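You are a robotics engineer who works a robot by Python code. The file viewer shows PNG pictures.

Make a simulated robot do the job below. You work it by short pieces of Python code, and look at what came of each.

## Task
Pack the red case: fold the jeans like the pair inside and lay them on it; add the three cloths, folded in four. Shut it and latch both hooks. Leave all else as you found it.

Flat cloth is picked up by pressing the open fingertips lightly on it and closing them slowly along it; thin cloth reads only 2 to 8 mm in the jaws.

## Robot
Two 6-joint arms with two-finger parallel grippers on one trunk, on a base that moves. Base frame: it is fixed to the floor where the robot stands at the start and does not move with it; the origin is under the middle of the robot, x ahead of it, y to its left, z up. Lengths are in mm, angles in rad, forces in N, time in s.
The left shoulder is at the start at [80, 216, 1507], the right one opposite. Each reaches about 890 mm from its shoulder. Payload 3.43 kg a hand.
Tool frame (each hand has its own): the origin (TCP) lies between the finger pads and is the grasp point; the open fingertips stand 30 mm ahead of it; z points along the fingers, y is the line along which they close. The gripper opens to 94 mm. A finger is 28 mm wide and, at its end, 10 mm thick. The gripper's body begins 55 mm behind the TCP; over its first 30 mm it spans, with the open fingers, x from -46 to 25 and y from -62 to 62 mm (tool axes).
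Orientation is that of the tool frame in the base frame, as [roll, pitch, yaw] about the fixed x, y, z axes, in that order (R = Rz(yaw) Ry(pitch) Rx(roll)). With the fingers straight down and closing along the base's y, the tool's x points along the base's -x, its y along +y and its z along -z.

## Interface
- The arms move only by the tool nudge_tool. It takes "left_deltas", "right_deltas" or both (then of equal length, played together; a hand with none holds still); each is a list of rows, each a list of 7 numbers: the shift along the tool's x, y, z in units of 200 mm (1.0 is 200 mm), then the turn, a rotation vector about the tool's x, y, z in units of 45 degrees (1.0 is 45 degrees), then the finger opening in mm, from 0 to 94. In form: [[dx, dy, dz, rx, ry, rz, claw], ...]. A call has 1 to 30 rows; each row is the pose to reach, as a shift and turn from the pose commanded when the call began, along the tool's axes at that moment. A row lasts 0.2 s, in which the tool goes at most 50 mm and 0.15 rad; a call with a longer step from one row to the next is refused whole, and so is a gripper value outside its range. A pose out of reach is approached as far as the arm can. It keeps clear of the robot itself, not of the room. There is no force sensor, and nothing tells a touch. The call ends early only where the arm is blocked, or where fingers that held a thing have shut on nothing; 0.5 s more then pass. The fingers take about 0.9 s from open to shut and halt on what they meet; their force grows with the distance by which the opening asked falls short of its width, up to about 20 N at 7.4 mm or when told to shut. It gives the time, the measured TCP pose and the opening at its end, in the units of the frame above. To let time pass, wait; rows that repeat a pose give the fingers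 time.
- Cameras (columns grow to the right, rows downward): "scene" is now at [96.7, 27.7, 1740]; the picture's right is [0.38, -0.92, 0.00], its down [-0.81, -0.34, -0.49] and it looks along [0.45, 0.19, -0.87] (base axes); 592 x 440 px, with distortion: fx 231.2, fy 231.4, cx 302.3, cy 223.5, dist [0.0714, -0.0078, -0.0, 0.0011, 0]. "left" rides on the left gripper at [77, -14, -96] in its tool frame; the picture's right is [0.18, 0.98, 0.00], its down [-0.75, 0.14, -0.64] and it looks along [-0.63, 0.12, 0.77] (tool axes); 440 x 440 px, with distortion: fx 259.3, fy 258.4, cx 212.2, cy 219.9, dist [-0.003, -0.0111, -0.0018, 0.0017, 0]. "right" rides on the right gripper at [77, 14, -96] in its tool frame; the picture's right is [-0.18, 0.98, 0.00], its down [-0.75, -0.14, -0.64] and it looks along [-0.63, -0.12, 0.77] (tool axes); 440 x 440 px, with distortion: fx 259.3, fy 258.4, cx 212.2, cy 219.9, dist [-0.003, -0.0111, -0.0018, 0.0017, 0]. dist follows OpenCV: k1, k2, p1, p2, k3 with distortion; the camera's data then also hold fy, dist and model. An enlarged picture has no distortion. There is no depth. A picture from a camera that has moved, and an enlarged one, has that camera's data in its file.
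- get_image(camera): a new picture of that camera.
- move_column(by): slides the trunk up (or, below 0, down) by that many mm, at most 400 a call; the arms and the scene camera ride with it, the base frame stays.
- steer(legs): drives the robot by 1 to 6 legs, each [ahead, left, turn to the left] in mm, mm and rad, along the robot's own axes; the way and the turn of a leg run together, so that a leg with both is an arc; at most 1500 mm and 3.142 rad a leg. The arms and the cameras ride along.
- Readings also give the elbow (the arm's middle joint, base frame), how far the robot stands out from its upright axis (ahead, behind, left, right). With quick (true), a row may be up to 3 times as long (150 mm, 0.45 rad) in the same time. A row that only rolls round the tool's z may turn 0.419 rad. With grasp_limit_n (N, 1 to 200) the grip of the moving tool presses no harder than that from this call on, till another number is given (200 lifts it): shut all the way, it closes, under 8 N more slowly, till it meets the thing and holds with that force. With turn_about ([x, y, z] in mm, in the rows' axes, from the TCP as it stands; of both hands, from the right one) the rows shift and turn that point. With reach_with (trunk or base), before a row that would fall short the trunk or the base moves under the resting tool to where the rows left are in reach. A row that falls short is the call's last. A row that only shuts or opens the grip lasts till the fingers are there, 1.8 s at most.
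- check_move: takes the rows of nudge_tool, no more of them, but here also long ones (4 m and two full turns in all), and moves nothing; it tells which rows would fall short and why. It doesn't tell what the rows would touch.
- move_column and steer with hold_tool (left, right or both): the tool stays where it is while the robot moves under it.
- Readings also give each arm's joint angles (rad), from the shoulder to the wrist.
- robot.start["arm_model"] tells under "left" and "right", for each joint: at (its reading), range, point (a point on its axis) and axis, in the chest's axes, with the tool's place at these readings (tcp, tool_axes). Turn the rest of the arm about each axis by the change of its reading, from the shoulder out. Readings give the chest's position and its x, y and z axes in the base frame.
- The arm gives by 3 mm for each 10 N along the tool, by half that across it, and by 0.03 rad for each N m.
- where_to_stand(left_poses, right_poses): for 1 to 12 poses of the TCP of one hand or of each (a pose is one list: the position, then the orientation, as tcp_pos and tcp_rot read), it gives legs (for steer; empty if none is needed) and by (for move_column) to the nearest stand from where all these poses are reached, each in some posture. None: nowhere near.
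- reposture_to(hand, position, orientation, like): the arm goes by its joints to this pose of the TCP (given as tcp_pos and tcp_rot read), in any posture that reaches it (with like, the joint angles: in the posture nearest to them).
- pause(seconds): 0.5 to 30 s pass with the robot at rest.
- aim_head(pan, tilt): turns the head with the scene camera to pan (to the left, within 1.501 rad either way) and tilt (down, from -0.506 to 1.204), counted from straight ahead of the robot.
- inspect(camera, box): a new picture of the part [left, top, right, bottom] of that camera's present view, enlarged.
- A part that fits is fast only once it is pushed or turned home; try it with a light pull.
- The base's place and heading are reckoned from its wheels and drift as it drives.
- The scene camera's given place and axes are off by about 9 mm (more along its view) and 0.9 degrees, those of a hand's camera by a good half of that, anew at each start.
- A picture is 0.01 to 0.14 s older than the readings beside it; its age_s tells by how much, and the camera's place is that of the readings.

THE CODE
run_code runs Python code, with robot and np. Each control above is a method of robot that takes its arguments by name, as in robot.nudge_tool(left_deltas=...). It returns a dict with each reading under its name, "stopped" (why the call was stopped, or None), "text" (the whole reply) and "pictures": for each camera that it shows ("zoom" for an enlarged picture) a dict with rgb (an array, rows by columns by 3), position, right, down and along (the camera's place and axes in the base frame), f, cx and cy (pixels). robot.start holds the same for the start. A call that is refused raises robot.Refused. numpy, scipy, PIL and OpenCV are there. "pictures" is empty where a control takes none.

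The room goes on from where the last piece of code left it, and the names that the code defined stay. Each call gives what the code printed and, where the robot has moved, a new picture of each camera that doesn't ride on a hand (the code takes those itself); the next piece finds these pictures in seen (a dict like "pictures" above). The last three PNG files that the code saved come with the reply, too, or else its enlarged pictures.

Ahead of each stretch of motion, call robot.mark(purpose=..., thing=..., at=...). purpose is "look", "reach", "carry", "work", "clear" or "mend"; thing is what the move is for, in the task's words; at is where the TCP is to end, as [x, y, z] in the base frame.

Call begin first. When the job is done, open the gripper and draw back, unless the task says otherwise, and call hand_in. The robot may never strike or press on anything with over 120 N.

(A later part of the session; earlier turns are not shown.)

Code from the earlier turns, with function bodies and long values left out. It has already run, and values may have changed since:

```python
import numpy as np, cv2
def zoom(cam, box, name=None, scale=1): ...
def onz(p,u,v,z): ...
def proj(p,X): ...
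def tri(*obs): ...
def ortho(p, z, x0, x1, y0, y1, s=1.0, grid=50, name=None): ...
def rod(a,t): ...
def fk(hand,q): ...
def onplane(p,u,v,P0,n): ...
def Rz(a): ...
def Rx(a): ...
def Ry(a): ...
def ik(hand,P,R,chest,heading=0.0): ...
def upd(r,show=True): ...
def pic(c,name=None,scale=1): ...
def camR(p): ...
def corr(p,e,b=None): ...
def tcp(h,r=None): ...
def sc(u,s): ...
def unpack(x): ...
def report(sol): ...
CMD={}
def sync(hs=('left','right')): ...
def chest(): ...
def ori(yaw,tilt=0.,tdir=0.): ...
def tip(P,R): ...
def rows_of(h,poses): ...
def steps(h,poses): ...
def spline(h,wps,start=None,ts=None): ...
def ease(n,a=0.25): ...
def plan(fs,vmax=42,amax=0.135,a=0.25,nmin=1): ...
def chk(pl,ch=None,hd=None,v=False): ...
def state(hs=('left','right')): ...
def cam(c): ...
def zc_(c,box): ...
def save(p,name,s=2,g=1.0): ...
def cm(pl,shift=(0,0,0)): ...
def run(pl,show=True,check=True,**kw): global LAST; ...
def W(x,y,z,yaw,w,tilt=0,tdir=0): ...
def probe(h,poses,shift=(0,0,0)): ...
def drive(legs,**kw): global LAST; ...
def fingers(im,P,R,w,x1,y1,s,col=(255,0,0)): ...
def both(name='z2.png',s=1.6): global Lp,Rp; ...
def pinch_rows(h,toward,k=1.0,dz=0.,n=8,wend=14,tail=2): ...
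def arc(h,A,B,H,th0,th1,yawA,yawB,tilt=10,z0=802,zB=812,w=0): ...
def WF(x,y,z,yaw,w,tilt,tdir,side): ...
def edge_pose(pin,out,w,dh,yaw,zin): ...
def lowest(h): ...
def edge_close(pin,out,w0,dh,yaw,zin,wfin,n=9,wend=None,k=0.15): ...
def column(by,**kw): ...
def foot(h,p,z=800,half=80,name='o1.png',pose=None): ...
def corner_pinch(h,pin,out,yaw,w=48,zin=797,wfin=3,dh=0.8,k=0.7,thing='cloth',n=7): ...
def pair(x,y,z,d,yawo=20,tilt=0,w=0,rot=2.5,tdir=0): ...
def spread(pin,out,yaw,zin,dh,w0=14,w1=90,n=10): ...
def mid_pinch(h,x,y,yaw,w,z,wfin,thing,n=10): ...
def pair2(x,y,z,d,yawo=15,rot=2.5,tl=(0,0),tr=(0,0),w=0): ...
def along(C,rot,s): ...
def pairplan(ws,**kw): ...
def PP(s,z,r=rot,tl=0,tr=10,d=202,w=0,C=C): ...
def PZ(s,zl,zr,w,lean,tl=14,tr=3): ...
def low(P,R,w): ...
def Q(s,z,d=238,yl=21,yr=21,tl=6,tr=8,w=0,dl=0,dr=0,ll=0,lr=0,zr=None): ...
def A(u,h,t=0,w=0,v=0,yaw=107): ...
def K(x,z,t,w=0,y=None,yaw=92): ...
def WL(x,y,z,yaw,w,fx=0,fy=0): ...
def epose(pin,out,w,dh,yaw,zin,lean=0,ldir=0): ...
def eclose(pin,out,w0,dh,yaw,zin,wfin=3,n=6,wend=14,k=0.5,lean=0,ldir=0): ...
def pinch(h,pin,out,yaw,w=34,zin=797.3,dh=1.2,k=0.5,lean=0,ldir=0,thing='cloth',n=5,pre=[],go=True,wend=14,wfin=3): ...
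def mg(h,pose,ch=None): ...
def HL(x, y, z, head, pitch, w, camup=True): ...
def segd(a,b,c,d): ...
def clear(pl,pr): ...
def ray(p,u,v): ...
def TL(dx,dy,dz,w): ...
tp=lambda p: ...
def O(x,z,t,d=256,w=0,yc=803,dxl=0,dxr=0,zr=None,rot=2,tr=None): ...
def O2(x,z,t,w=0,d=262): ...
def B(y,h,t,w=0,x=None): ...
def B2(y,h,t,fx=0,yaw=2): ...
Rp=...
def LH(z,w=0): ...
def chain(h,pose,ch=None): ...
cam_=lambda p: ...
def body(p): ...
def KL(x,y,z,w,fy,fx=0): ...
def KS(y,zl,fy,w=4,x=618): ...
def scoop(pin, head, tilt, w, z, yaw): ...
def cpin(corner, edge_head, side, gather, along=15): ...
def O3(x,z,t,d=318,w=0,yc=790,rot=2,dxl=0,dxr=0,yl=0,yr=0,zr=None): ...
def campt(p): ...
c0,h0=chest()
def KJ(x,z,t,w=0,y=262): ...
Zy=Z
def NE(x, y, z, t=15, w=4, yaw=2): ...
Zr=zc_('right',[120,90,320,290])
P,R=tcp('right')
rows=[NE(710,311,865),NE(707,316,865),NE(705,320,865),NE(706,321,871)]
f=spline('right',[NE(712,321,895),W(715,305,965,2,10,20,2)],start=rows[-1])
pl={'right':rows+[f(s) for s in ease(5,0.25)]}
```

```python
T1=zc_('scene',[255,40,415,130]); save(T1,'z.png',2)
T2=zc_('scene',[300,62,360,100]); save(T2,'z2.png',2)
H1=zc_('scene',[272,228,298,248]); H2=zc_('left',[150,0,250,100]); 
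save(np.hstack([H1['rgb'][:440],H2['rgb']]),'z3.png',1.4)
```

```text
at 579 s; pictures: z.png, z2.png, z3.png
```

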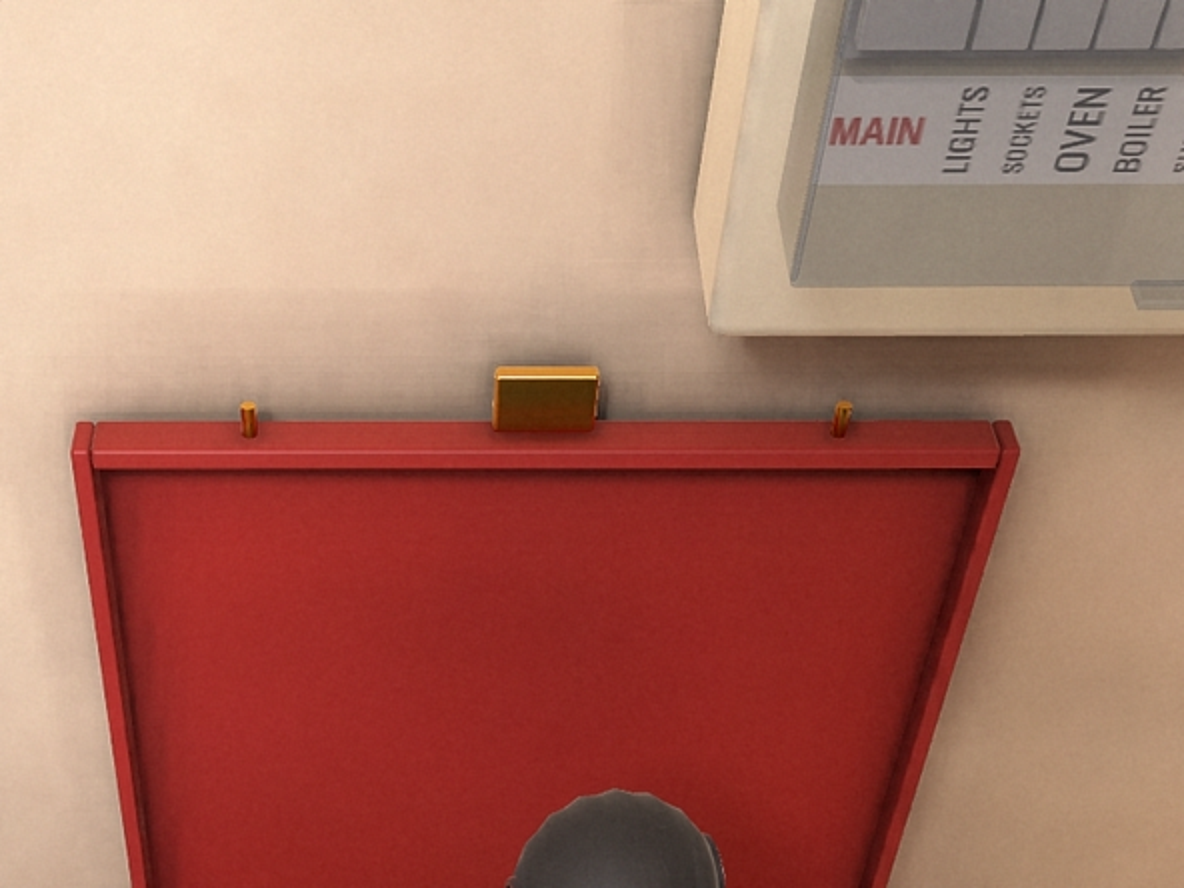

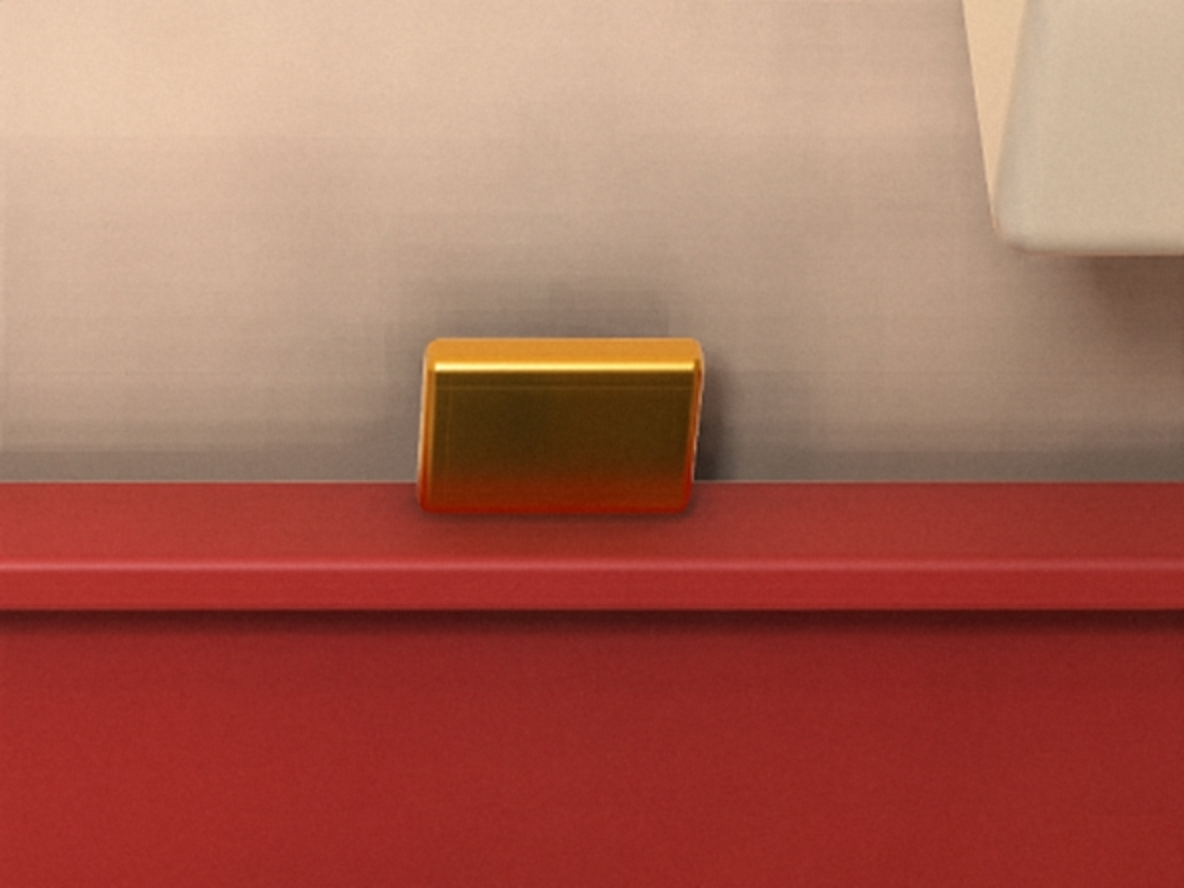

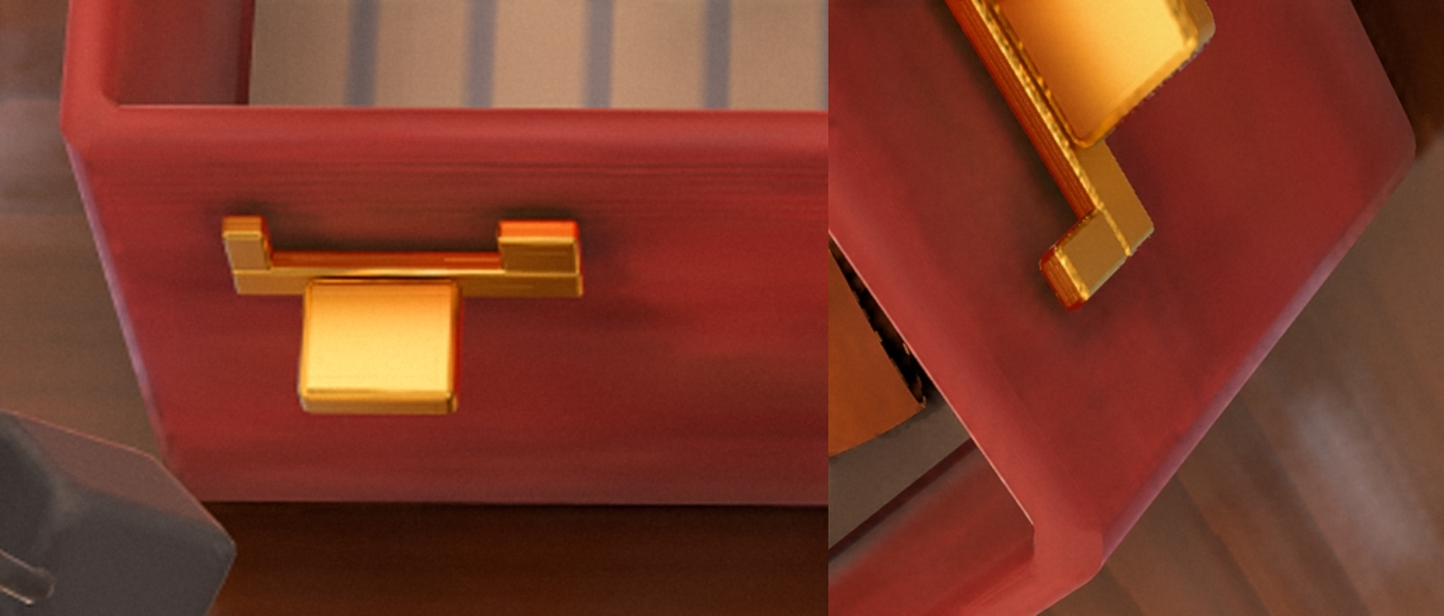

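```python
C1=zc_('scene',[258,150,388,255]); save(C1,'z.png',2)
C2=zc_('left',[0,0,260,260]); save(C2,'z2.png',2)
C3=zc_('right',[20,150,440,330]); save(C3,'z3.png',2.2)
print(C1['position'],C2['position'],C3['position'])
```

```text
[ 160.3  385.  1663.5] [ 376.3  473.  1114.2] [ 601.5  310.8 1053.5]
at 579 s; pictures: z.png, z2.png, z3.png
```

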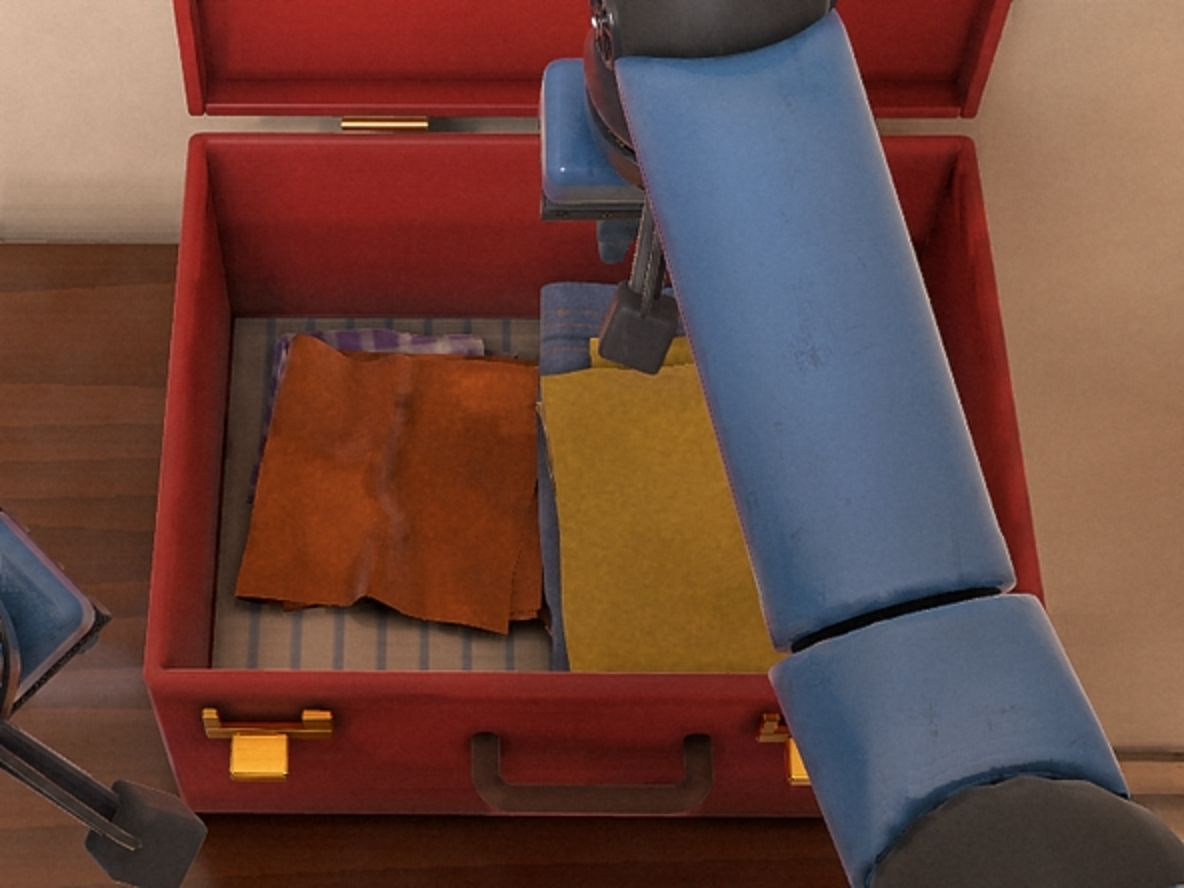

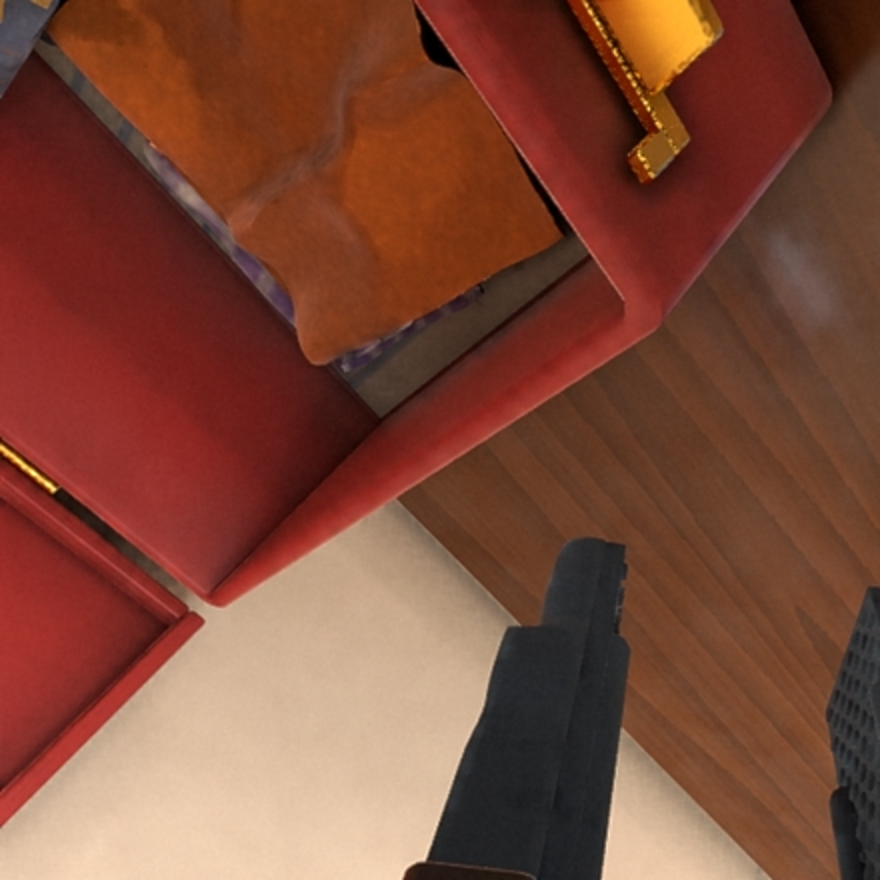

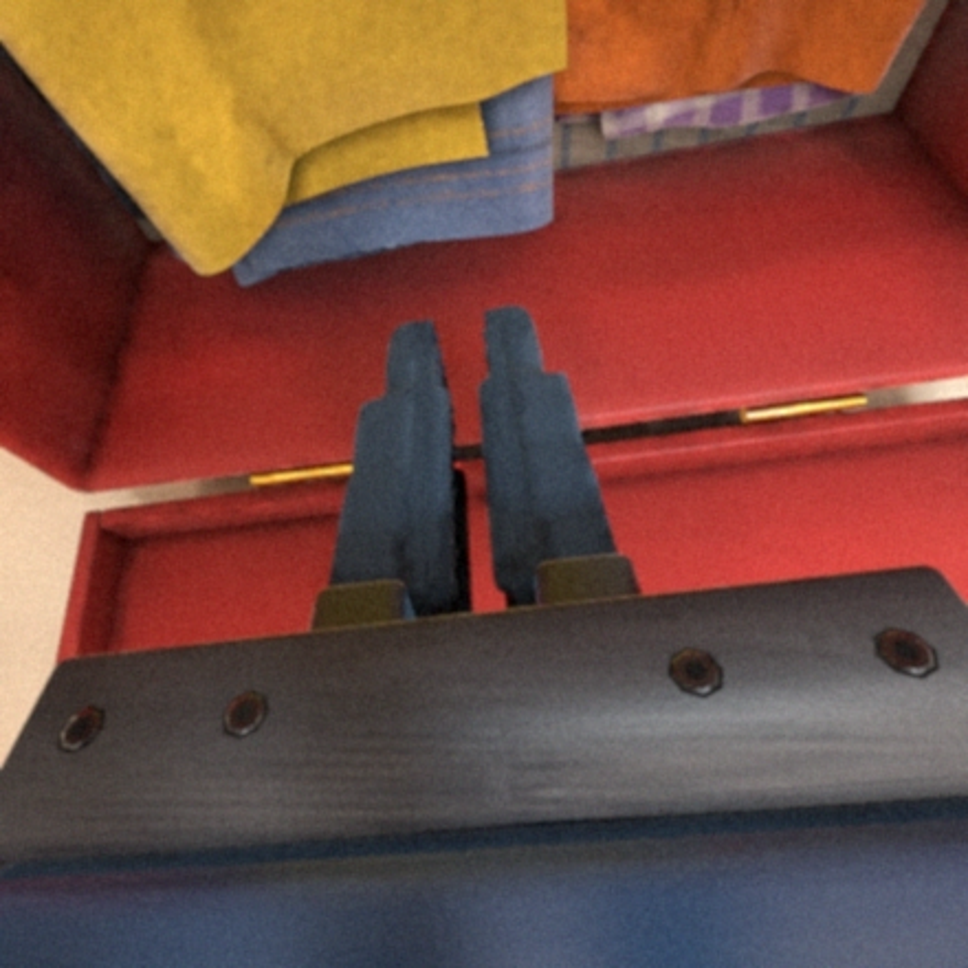

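```python
s=lambda u,v:(C1,u/2,v/2); l=lambda u,v:(C2,u/2,v/2); r=lambda u,v:(C3,u/2.2,v/2.2)
print('hinge L end',tri(s(342,124),l(55,489),r(866,401)),tri(s(342,124),r(866,401)),tri(s(342,124),l(55,489)))
print('hinge R end',tri(s(428,124),r(744,415)))
print('rim BL inner',tri(s(205,143),l(213,592)),'rim FL inner',tri(s(163,670),l(624,301)),'rim FL outer',tri(s(144,680),l(662,322)))
print('rim BR outer',tri(s(974,139),r(78,489)))
print('lid BL',tri(s(189,113),l(203,621)),'lid BR',tri(s(977,116),r(86,514)))
print('case foot FL',onz(C1,184/2,811/2,800),onz(C2,830/2,98/2,800))
h1=lambda u,v:(H1,u/1.4,v/1.4); h2=lambda u,v:(H2,(u-829)/1.4,v/1.4)
print('nose tip outer',tri(h1(224,233),h2(1088,297)),'bar corner',tri(h1(236,293),h2(1153,228)))
print('tab outer top-left',tri(h1(301,396),h2(1203,45)),'tab root left',tri(h1(312,282),h2(1088,146)))
t=lambda u,v:ray(T1,u/2,v/2)
for x in(830,845,860,875):
    f=lambda u,v:(lambda o,d:np.round(o+d*(x-o[0])/d[0]))(*t(u,v))
    print(x,'lid TL',f(73,452),'TR',f(1019,451),'width',np.round(np.linalg.norm(f(73,452)-f(1019,451))),'tab top',f(547,378),'fuse corner',f(712,333))
```

```text
hinge L end (array([792. , 438.9, 946.2]), [0.8, 0.7, 0.5]) (array([790.7, 438.1, 947.5]), [0.3, 0.3]) (array([793.6, 438.7, 944.8]), [0.5, 0.5])
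hinge R end (array([792.3, 397.9, 946.4]), [0.5, 0.5])
rim BL inner (array([785.6, 503.7, 939.1]), [0.7, 0.7]) rim FL inner (array([505.9, 499.3, 944.3]), [0.0, 0.0]) rim FL outer (array([502.5, 507.4, 941.6]), [0.3, 0.3])
rim BR outer (array([795.2, 139.7, 939.8]), [0.7, 0.7])
lid BL (array([795.3, 510.4, 948.7]), [0.1, 0.1]) lid BR (array([802.9, 139.5, 947.4]), [0.9, 0.9])
case foot FL [501.9 506.3 800. ] [504.7 506.5 800. ]
nose tip outer (array([495.2, 484.7, 924.6]), [0.5, 0.5]) bar corner (array([493. , 484.4, 907.7]), [0.4, 0.4])
tab outer top-left (array([478. , 473.7, 904. ]), [0.5, 0.5]) tab root left (array([496.6, 473.4, 904.5]), [0.6, 0.6])
830 lid TL [ 830.  513. 1229.] TR [ 830.  141. 1233.] width 372.0 tab top [ 830.  328. 1260.] fuse corner [ 830.  269. 1277.]
845 lid TL [ 845.  516. 1219.] TR [ 845.  136. 1224.] width 380.0 tab top [ 845.  327. 1251.] fuse corner [ 845.  266. 1268.]
860 lid TL [ 860.  519. 1209.] TR [ 860.  130. 1214.] width 389.0 tab top [ 860.  326. 1242.] fuse corner [ 860.  264. 1260.]
875 lid TL [ 875.  522. 1199.] TR [ 875.  125. 1204.] width 397.0 tab top [ 875.  324. 1233.] fuse corner [ 875.  261. 1251.]
at 579 s; pictures: none, as the robot has not moved
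```

```python
ob,db=t(695,212); of,df=t(712,333)
for xw in(860,870,880):
    B=ob+db*(xw-ob[0])/db[0]; F=of+df*(B[2]-of[2])/df[2]; print('wall',xw,'back',B.round(),'front',F.round())
SK=zc_('scene',[370,215,430,260]); save(SK,'z.png',1.5)
print('skirting',[ (v,onz(SK,300,v,0).round()) for v in(200,230,260,290)])
ROT=1.2
ex=np.array([np.cos(np.radians(ROT)),np.sin(np.radians(ROT)),0]); ey=np.array([-ex[1],ex[0],0]); ez=np.array([0,0,1.])
def hookpose(piv,ang,roll0,w,xt,al=18,off=-15):
    # ang: 0 open .. 90 latched; fingers along +x, closing across the tab
    a=np.radians(ang); u=np.cos(a)*ey+np.sin(a)*ez; v=-np.sin(a)*ey+np.cos(a)*ez
    c=np.array(piv,float)+al*u+off*v+xt*ex
    yy=v*roll0; R=np.stack([np.cross(yy,ex),yy,ex],1)
    return (c-30*ex,R,w)
PL=(503,438,918); PR=(508,203,918)
for h,pv in(('left',PL),('right',PR)):
    for r0 in(1,-1):
        ps=[hookpose(pv,a,r0,12,-12) for a in(0,45,90)]
        print(h,r0,'cam dir',ps[0][1][:,0].round(1),ps[2][1][:,0].round(1))
        for p in ps: print('   ',[(round(float(q[1]),2),np.round(q[0],2).tolist(),np.round(q[2]).tolist()) for q in ik(h,p[0],p[1],c0,h0)[:1]])
        cm({h:ps})
```

```text
wall 860 back [ 860.  277. 1303.] front [ 786.  276. 1303.]
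wall 870 back [ 870.  276. 1297.] front [ 795.  275. 1297.]
wall 880 back [ 880.  274. 1292.] front [ 804.  273. 1292.]
skirting [(200, array([ 930., -352.,    0.])), (230, array([ 904., -347.,    0.])), (260, array([ 878., -343.,    0.])), (290, array([ 853., -339.,    0.]))]
left 1 cam dir [-0.  1.  0.] [-0.  0.  1.]
    [(0.46, [-0.87, -0.3, 0.0, 1.38, 1.2, 0.96, -2.54], [82.0, 649.0, 1084.0])]
    [(0.82, [-0.85, -0.34, 0.0, 1.47, -1.92, -0.93, -0.24], [72.0, 658.0, 1087.0])]
    [(0.81, [-0.88, -0.34, 0.0, 1.54, 1.28, 0.94, 2.04], [72.0, 661.0, 1087.0])]
check: left hand would fall short: row 3 (row 3: joint 6 at its end (1 is at the shoulder); short by 4.0 mm and 1.117 rad; another posture of the arm reaches the last pose; with reach_with the robot looks for a place from which the rows are in reach)
left -1 cam dir [ 0. -1.  0.] [ 0. -0. -1.]
    [(0.85, [-0.87, -0.3, 0.0, 1.38, 1.2, 0.96, 0.6], [82.0, 649.0, 1084.0])]
    [(0.82, [-0.85, -0.34, 0.0, 1.47, 1.22, 0.93, -0.24], [72.0, 658.0, 1087.0])]
    [(0.81, [-0.88, -0.34, 0.0, 1.54, 1.28, 0.94, -1.1], [72.0, 661.0, 1087.0])]
check: left hand would fall short: row 1, 2 (row 1: joint 6 at its end (1 is at the shoulder); short by 40.0 mm and 0.314 rad; another posture of the arm reaches the last pose; with reach_with the robot looks for a place from which the rows are in reach)
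right 1 cam dir [-0.  1.  0.] [-0.  0.  1.]
    [(0.71, [-0.37, -0.44, 0.0, 1.47, 0.65, 0.64, 1.02], [26.0, 119.0, 1097.0])]
    [(0.69, [-0.41, -0.46, 0.0, 1.55, 0.75, 0.62, 1.71], [20.0, 111.0, 1100.0])]
    [(0.49, [-0.35, -0.49, 0.0, 1.63, 0.71, 0.55, 2.51], [7.0, 114.0, 1104.0])]
check: right hand would fall short: row 1, 2, 3 (row 1: the arm can't take that pose from this posture; short by 66.0 mm and 0.471 rad; another posture of the arm reaches the last pose; with reach_with the robot looks for a place from which the rows are in reach)
right -1 cam dir [ 0. -1.  0.] [ 0. -0. -1.]
    [(0.71, [-0.37, -0.44, 0.0, 1.47, 0.65, 0.64, -2.12], [26.0, 119.0, 1097.0])]
    [(0.69, [-0.41, -0.46, 0.0, 1.55, 0.75, 0.62, -1.43], [20.0, 111.0, 1100.0])]
    [(0.66, [-0.35, -0.49, 0.0, 1.63, 0.71, 0.55, -0.63], [7.0, 114.0, 1104.0])]
check: every row is in reach
at 579 s; pictures: scene, z.png
```

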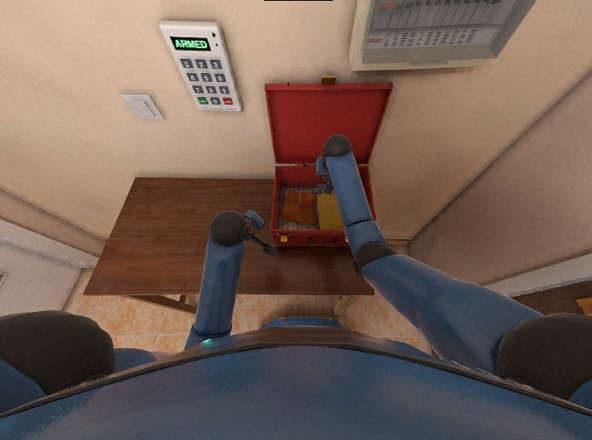

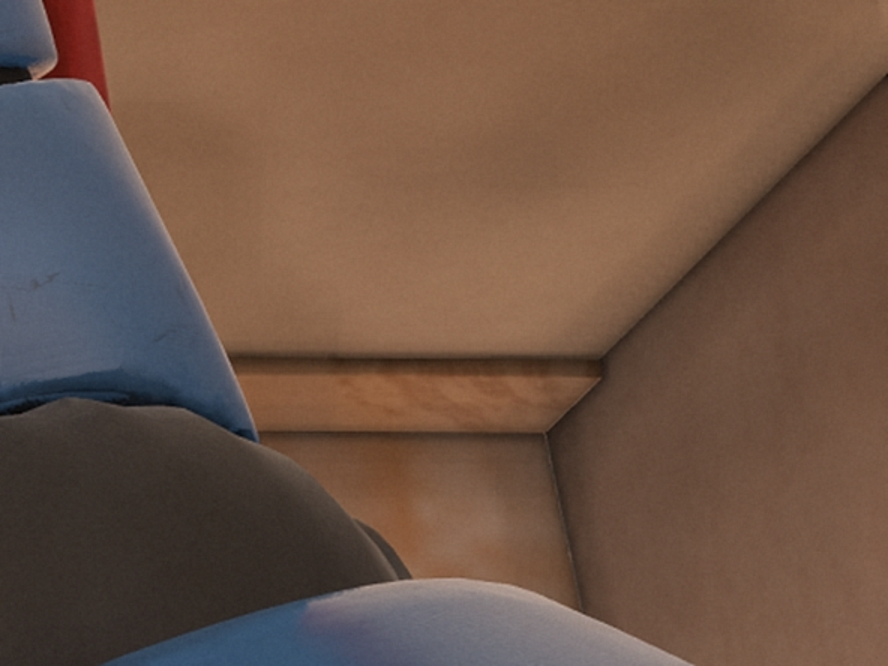

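```python
def LH(x,y,z,pitch,w): return W(x,y,z,ROT,w,90-pitch,ROT)
pl=plan({'right':spline('right',[LH(722,311,1060,48,25),LH(755,321,1185,22,50),LH(795,325.5,1246,10,64)])},vmax=40); chk(pl); cm(pl)
robot.mark(purpose='reach',thing='lid of the red case',at=list(pl['right'][-1][0])); run(pl)
both(); Tr=zc_('right',[120,100,320,300]); save(Tr,'z.png',2)
Z=zc_('scene',[258,160,388,255]); save(Z,'z3.png',2)
```

```text
right n 10 min margin 0.51 at 0 max dq 0.12 min elbow z 1108 q end [-0.33, 0.41, 0.0, 1.81, -0.42, -0.88, 0.34]
check: every row is in reach
right tcp [ 765.9  326.6 1251.3] err [0.4 1.7 0.1] rot err 0.006 w 64.2 t 581.7
at 582 s; pictures: scene, z2.png, z.png, z3.png
```

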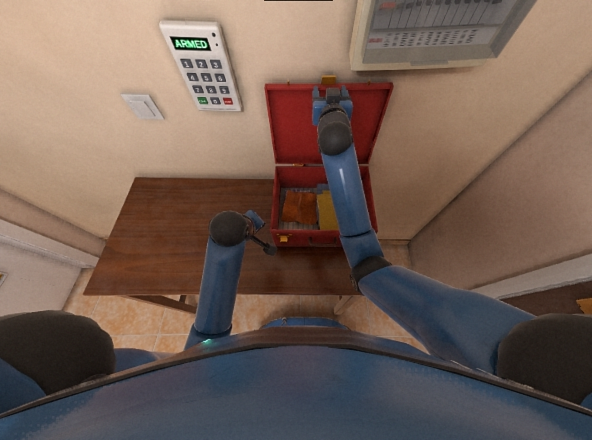

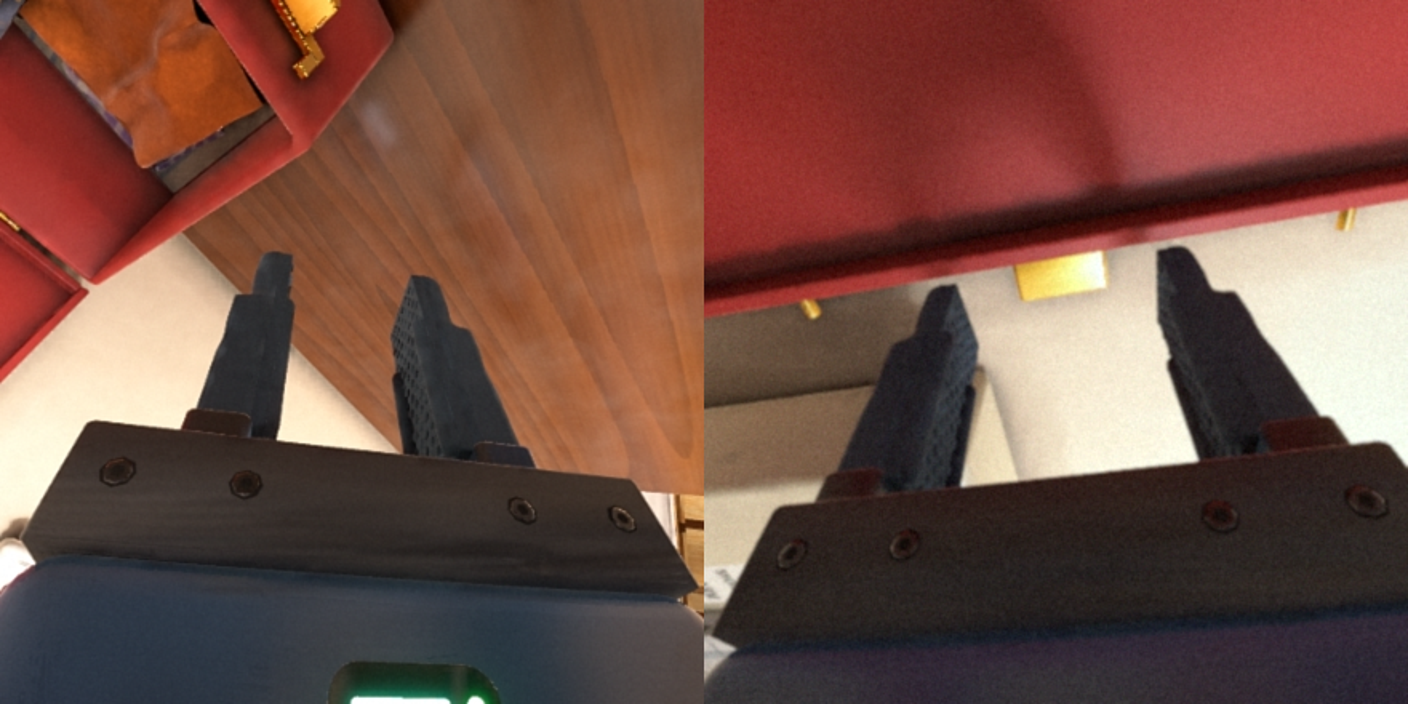

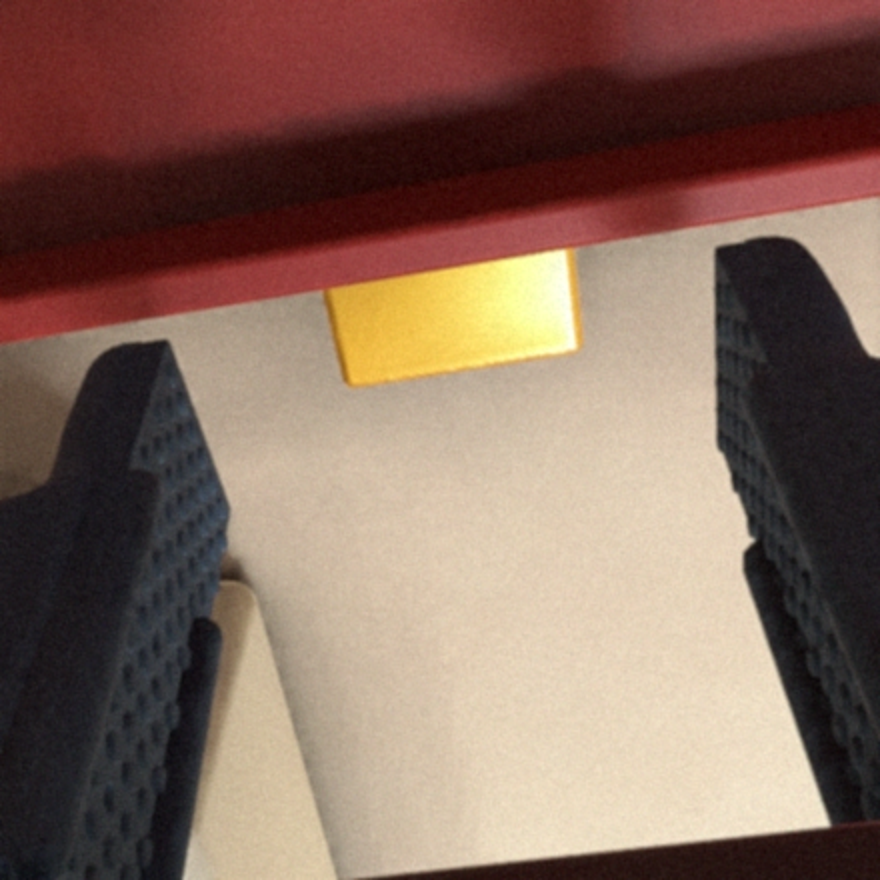

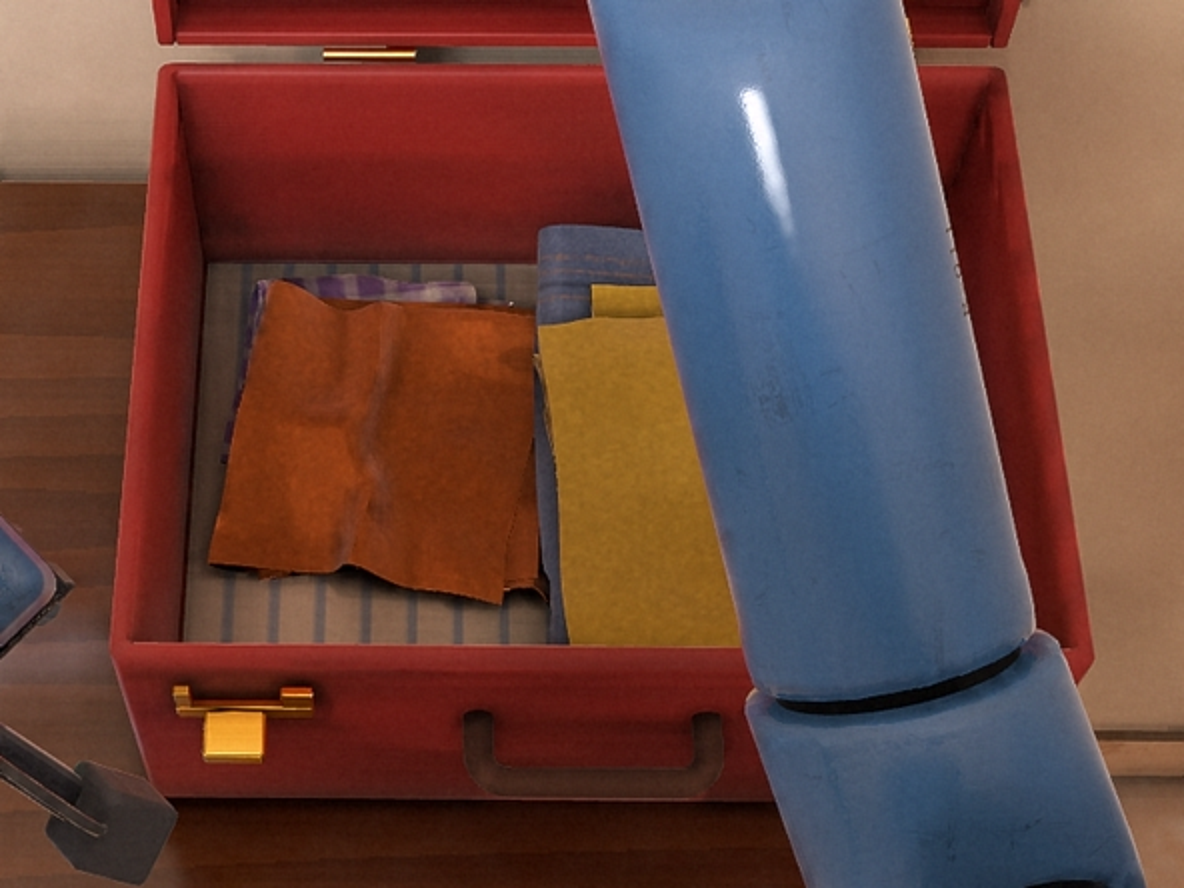

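```python
tr=lambda u,v:(Tr,u/2,v/2); t2=lambda u,v:(T2,u/2,v/2); t1=lambda u,v:(T1,u/2,v/2); rp=lambda u,v:(Rp,(u-704)/1.6,v/1.6)
print('tab top front L',tri(tr(579,350),t2(428,367)),'R',tri(tr(349,386),t2(704,367)))
print('pin L top',tri(rp(1345,229),t1(248,407)),'pin R top',tri(rp(815,317),t1(844,407)))
print('fuse back corner',tri(tr(250,583),t1(695,212)))
# lid's top inner edge: the scene ray against the plane of the hand camera's line
o,d1=ray(*tr(10,340)); _,d2=ray(*tr(870,197)); n=np.cross(d1,d2)
for nm,q in(('edge near',t2(560,567)),):
    a,b=ray(*q); print(nm,(a+b*((o-a)@n)/(b@n)).round(1))
for nm,q in(('edge far',t2(900,482)),('tab root front',t2(555,513)),('tab top back',t2(565,338))):
    a,b=ray(*q); print(nm,[np.round(a+b*(z-a[2])/b[2]).tolist() for z in(1226,1230,1252,1256)])
```

```text
tab top front L (array([ 831.5,  346.7, 1259. ]), [0.7, 0.7]) R (array([ 832. ,  308.5, 1259. ]), [0.5, 0.5])
pin L top (array([ 828.3,  441.2, 1249.4]), [1.4, 1.4]) pin R top (array([ 830.9,  214. , 1249.9]), [0.9, 0.9])
fuse back corner (array([ 853.9,  278. , 1305.6]), [0.3, 0.3])
edge near [ 817.9  327.  1238.3]
edge far [[858.0, 273.0, 1226.0], [852.0, 274.0, 1230.0], [817.0, 280.0, 1252.0], [811.0, 281.0, 1256.0]]
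tab root front [[850.0, 326.0, 1226.0], [844.0, 326.0, 1230.0], [809.0, 329.0, 1252.0], [803.0, 330.0, 1256.0]]
tab top back [[894.0, 323.0, 1226.0], [887.0, 324.0, 1230.0], [850.0, 327.0, 1252.0], [843.0, 327.0, 1256.0]]
at 582 s; pictures: none, as the robot has not moved
```

```python
pl=plan({'right':spline('right',[LH(815,325.8,1256,10,58),LH(844,326,1253.5,10,56)])},vmax=14)
robot.mark(purpose='reach',thing='lid of the red case',at=list(pl['right'][-1][0])); run(pl)
Tr2=zc_('right',[130,90,310,270])
run({'right':[LH(844,326,1253.5,10,0)]},grasp_limit_n=14)
save(np.hstack([Tr2['rgb'],zc_('right',[130,90,310,270])['rgb']]),'z.png',1.5)
Z=zc_('scene',[295,55,365,110]); save(Z,'z2.png',2)
```

```text
right tcp [ 814.9  327.4 1258.3] err [ 0.4  2.  -0.4] rot err 0.005 w 56.2 t 583.1
right tcp [ 814.4  327.6 1258.8] err [-0.1  2.2  0.1] rot err 0.005 w 39.9 t 584.8
at 585 s; pictures: scene, z.png, z2.png
```

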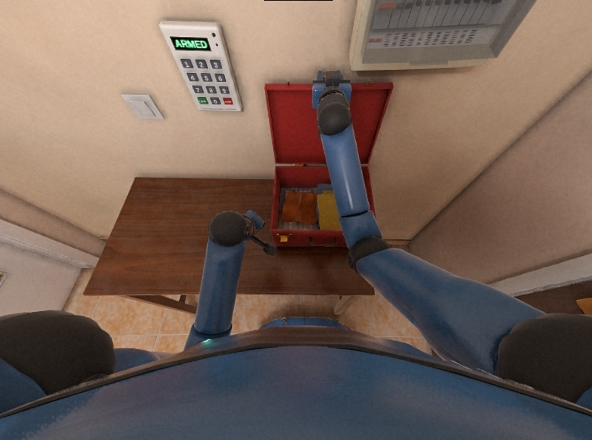

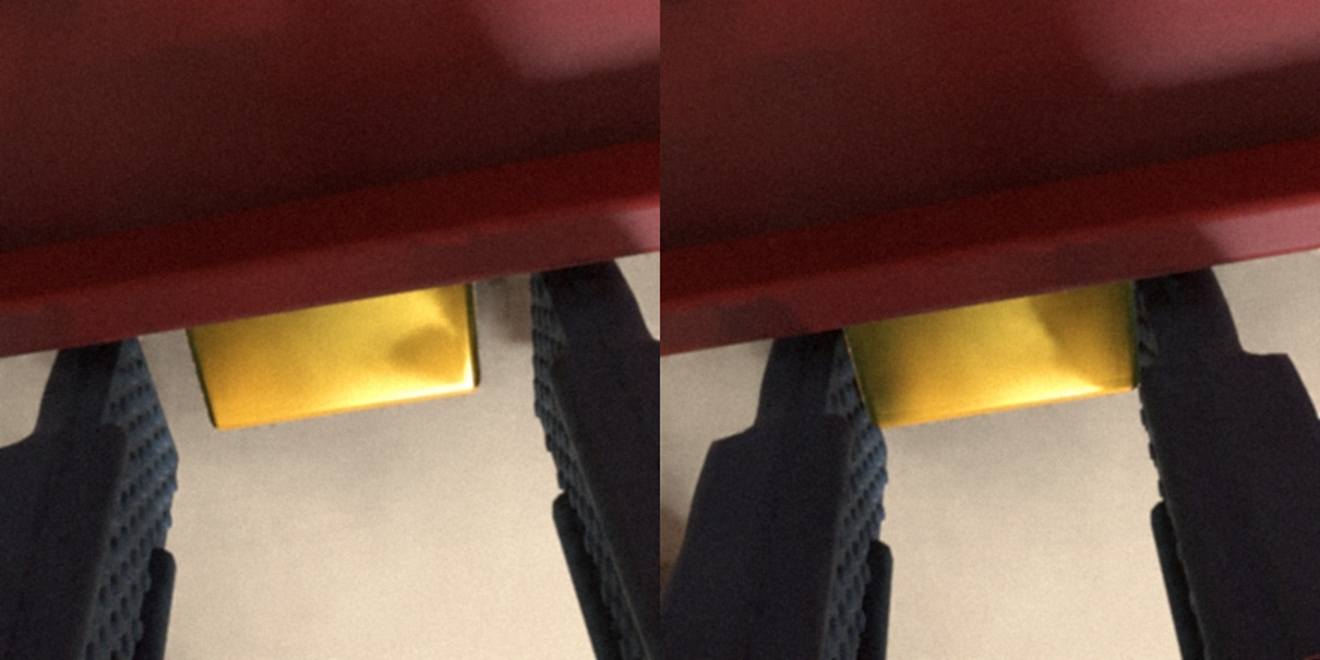

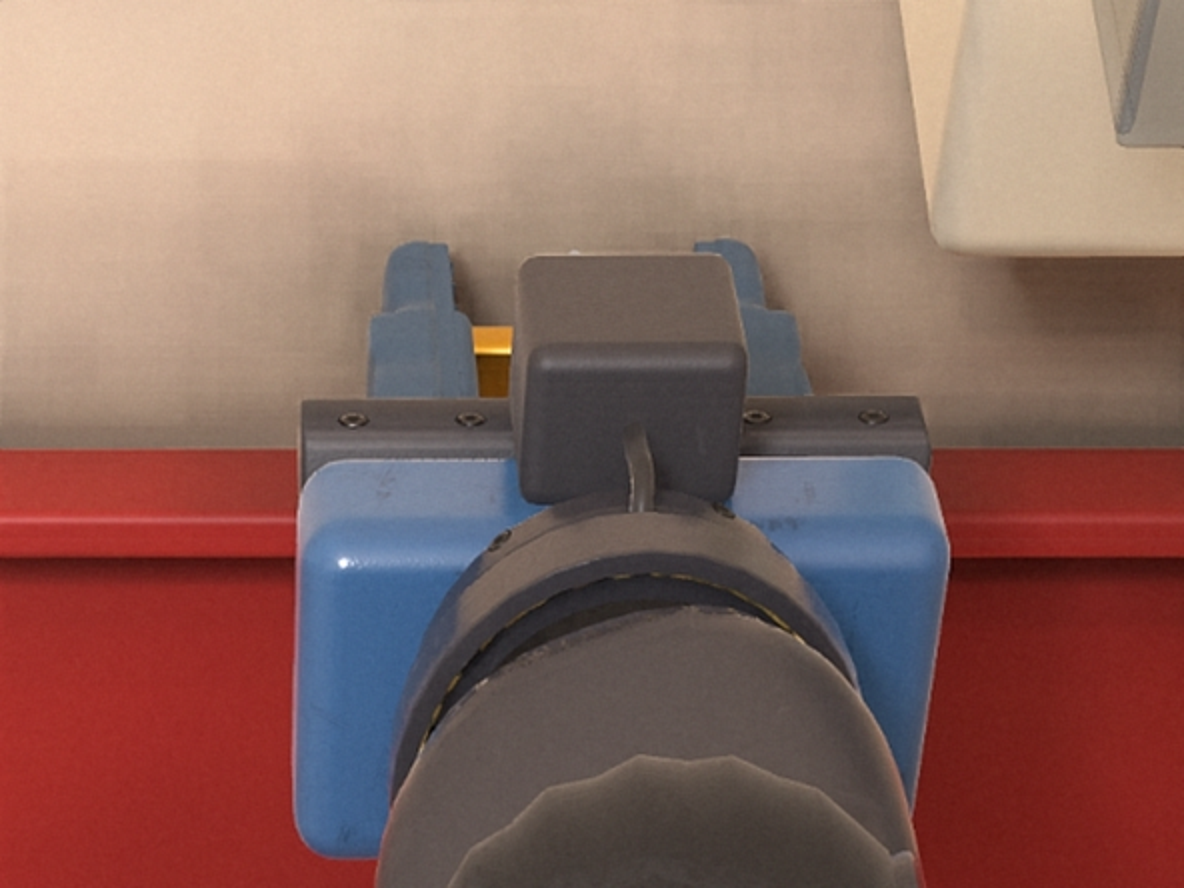

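```python
print(tri(tr(579,350),(Tr2,480/1.5,388/1.5)),tri(tr(349,386),(Tr2,215/1.5,429/1.5)))
HG=np.array([796.0,326.0,945.0]); N0=18.5; DQ=9.
def lidpose(th,w=0,dr=0):
    f=(93.7-th)/93.7; pitch=10+4*f; a=np.radians(th)
    u=-np.cos(a)*ex+np.sin(a)*ez; n=np.sin(a)*ex+np.cos(a)*ez
    phi=np.radians(93.7-th+pitch-3.7)
    rw=293.5+(290-293.5)*f; rq=rw+2+max(14*abs(np.cos(phi))+DQ*np.sin(phi),13)+dr
    Q=HG+rq*u+N0*n; R=ori(ROT,90-pitch,ROT)
    return (Q-(30-DQ)*R[:,2],R,w)
print('start',lidpose(93.7)[0],CMD['right'][0],'end tips',tp(lidpose(0)))
off=CMD['right'][0]-lidpose(93.7)[0]
def lp(th):
    P,R,w=lidpose(th); k=np.clip((th-60)/33.7,0,1); return (P+off*k+np.array([0,off[1],0])*(1-k),R,w)
pl={'right':[lp(93.7-(93.7-45)*s) for s in ease(14,0.25)]}; print(steps('right',pl['right'])); chk(pl)
full={'right':[lp(t_) for t_ in np.linspace(90,0,19)]}; chk(full,v=True); cm(full)
```

```text
(array([ 855.6,  348.5, 1268.3]), [0.8, 0.8]) (array([ 849.1,  306. , 1265.3]), [0.7, 0.7])
start [ 813.8  326.4 1257.2] [ 814.5  325.4 1258.7] end tips [499.8 319.8 961.3]
(np.float64(23.195039495555083), 0.0031630730651461252)
right n 14 min margin 0.28 at 12 max dq 0.08 min elbow z 1077 q end [-0.55, -0.12, 0.0, 2.28, -0.67, -0.96, 0.56]
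right n 19 min margin 0.28 at 9 max dq 0.11 min elbow z 1077 q end [-0.81, -0.41, 0.0, 1.86, -1.35, -0.8, 1.51]
[0.85, 0.75, 0.65, 0.56, 0.49, 0.42, 0.37, 0.32, 0.3, 0.28, 0.28, 0.29, 0.32, 0.36, 0.41, 0.47, 0.54, 0.62, 0.71]
check: every row is in reach
at 585 s; pictures: scene
```

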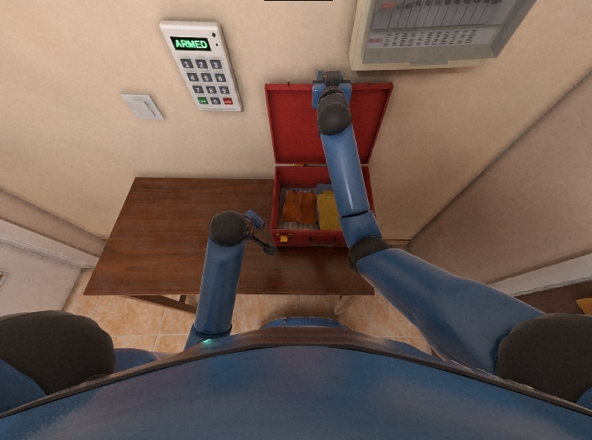

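```python
for nm,pic,a,b in(('near',Tr2,(203/1.5,385/1.5),(478/1.5,345/1.5)),('far',Tr,(335/2,335/2),(577/2,305/2))):
    o,d1=ray(pic,*a); _,d2=ray(pic,*b)
    for x in(832,838,844,850):
        A=o+d1*(x-o[0])/d1[0]; B=o+d2*(x-0.8-o[0])/d2[0]; print(nm,x,A.round(1),B.round(1),round(B[1]-A[1],1))
print(tri((Z,493/2,354/2),(Tr2,440/1.5,394/1.5)))
P,R=tcp('right'); print('tip corners',[np.round(proj(Z,P+R@[-14,s_*20,30])[0]*2).tolist() for s_ in(1,-1)])
```

```text
near 832 [ 832.   308.9 1249.5] [ 831.2  346.9 1249.9] 38.1
near 838 [ 838.   307.6 1252.1] [ 837.2  347.6 1252.4] 40.0
near 844 [ 844.   306.4 1254.6] [ 843.2  348.2 1255. ] 41.9
near 850 [ 850.   305.1 1257.2] [ 849.2  348.9 1257.6] 43.8
far 832 [ 832.   308.5 1250.1] [ 831.2  346.4 1251.6] 37.9
far 838 [ 838.   307.7 1252.2] [ 837.2  346.9 1253.7] 39.2
far 844 [ 844.   306.8 1254.2] [ 843.2  347.3 1255.8] 40.5
far 850 [ 850.   305.9 1256.3] [ 849.2  347.8 1258. ] 41.9
(array([ 833.2,  340.8, 1257.2]), [0.5, 0.5])
tip corners [[449.0, 247.0], [687.0, 246.0]]
at 585 s; pictures: none, as the robot has not moved
```

```python
robot.mark(purpose='work',thing='lid of the red case',at=list(lp(0)[0])); run(pl)
both(); Tr3=zc_('right',[130,90,310,270]); save(Tr3,'z.png',1.6)
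Z=zc_('scene',[258,110,398,255]); save(Z,'z3.png',2)
```

```text
right tcp [ 567.7  324.3 1182.3] err [-2.5  4.   1.4] rot err 0.015 w 39.9 t 588.0
at 588 s; pictures: scene, z2.png, z.png, z3.png
```

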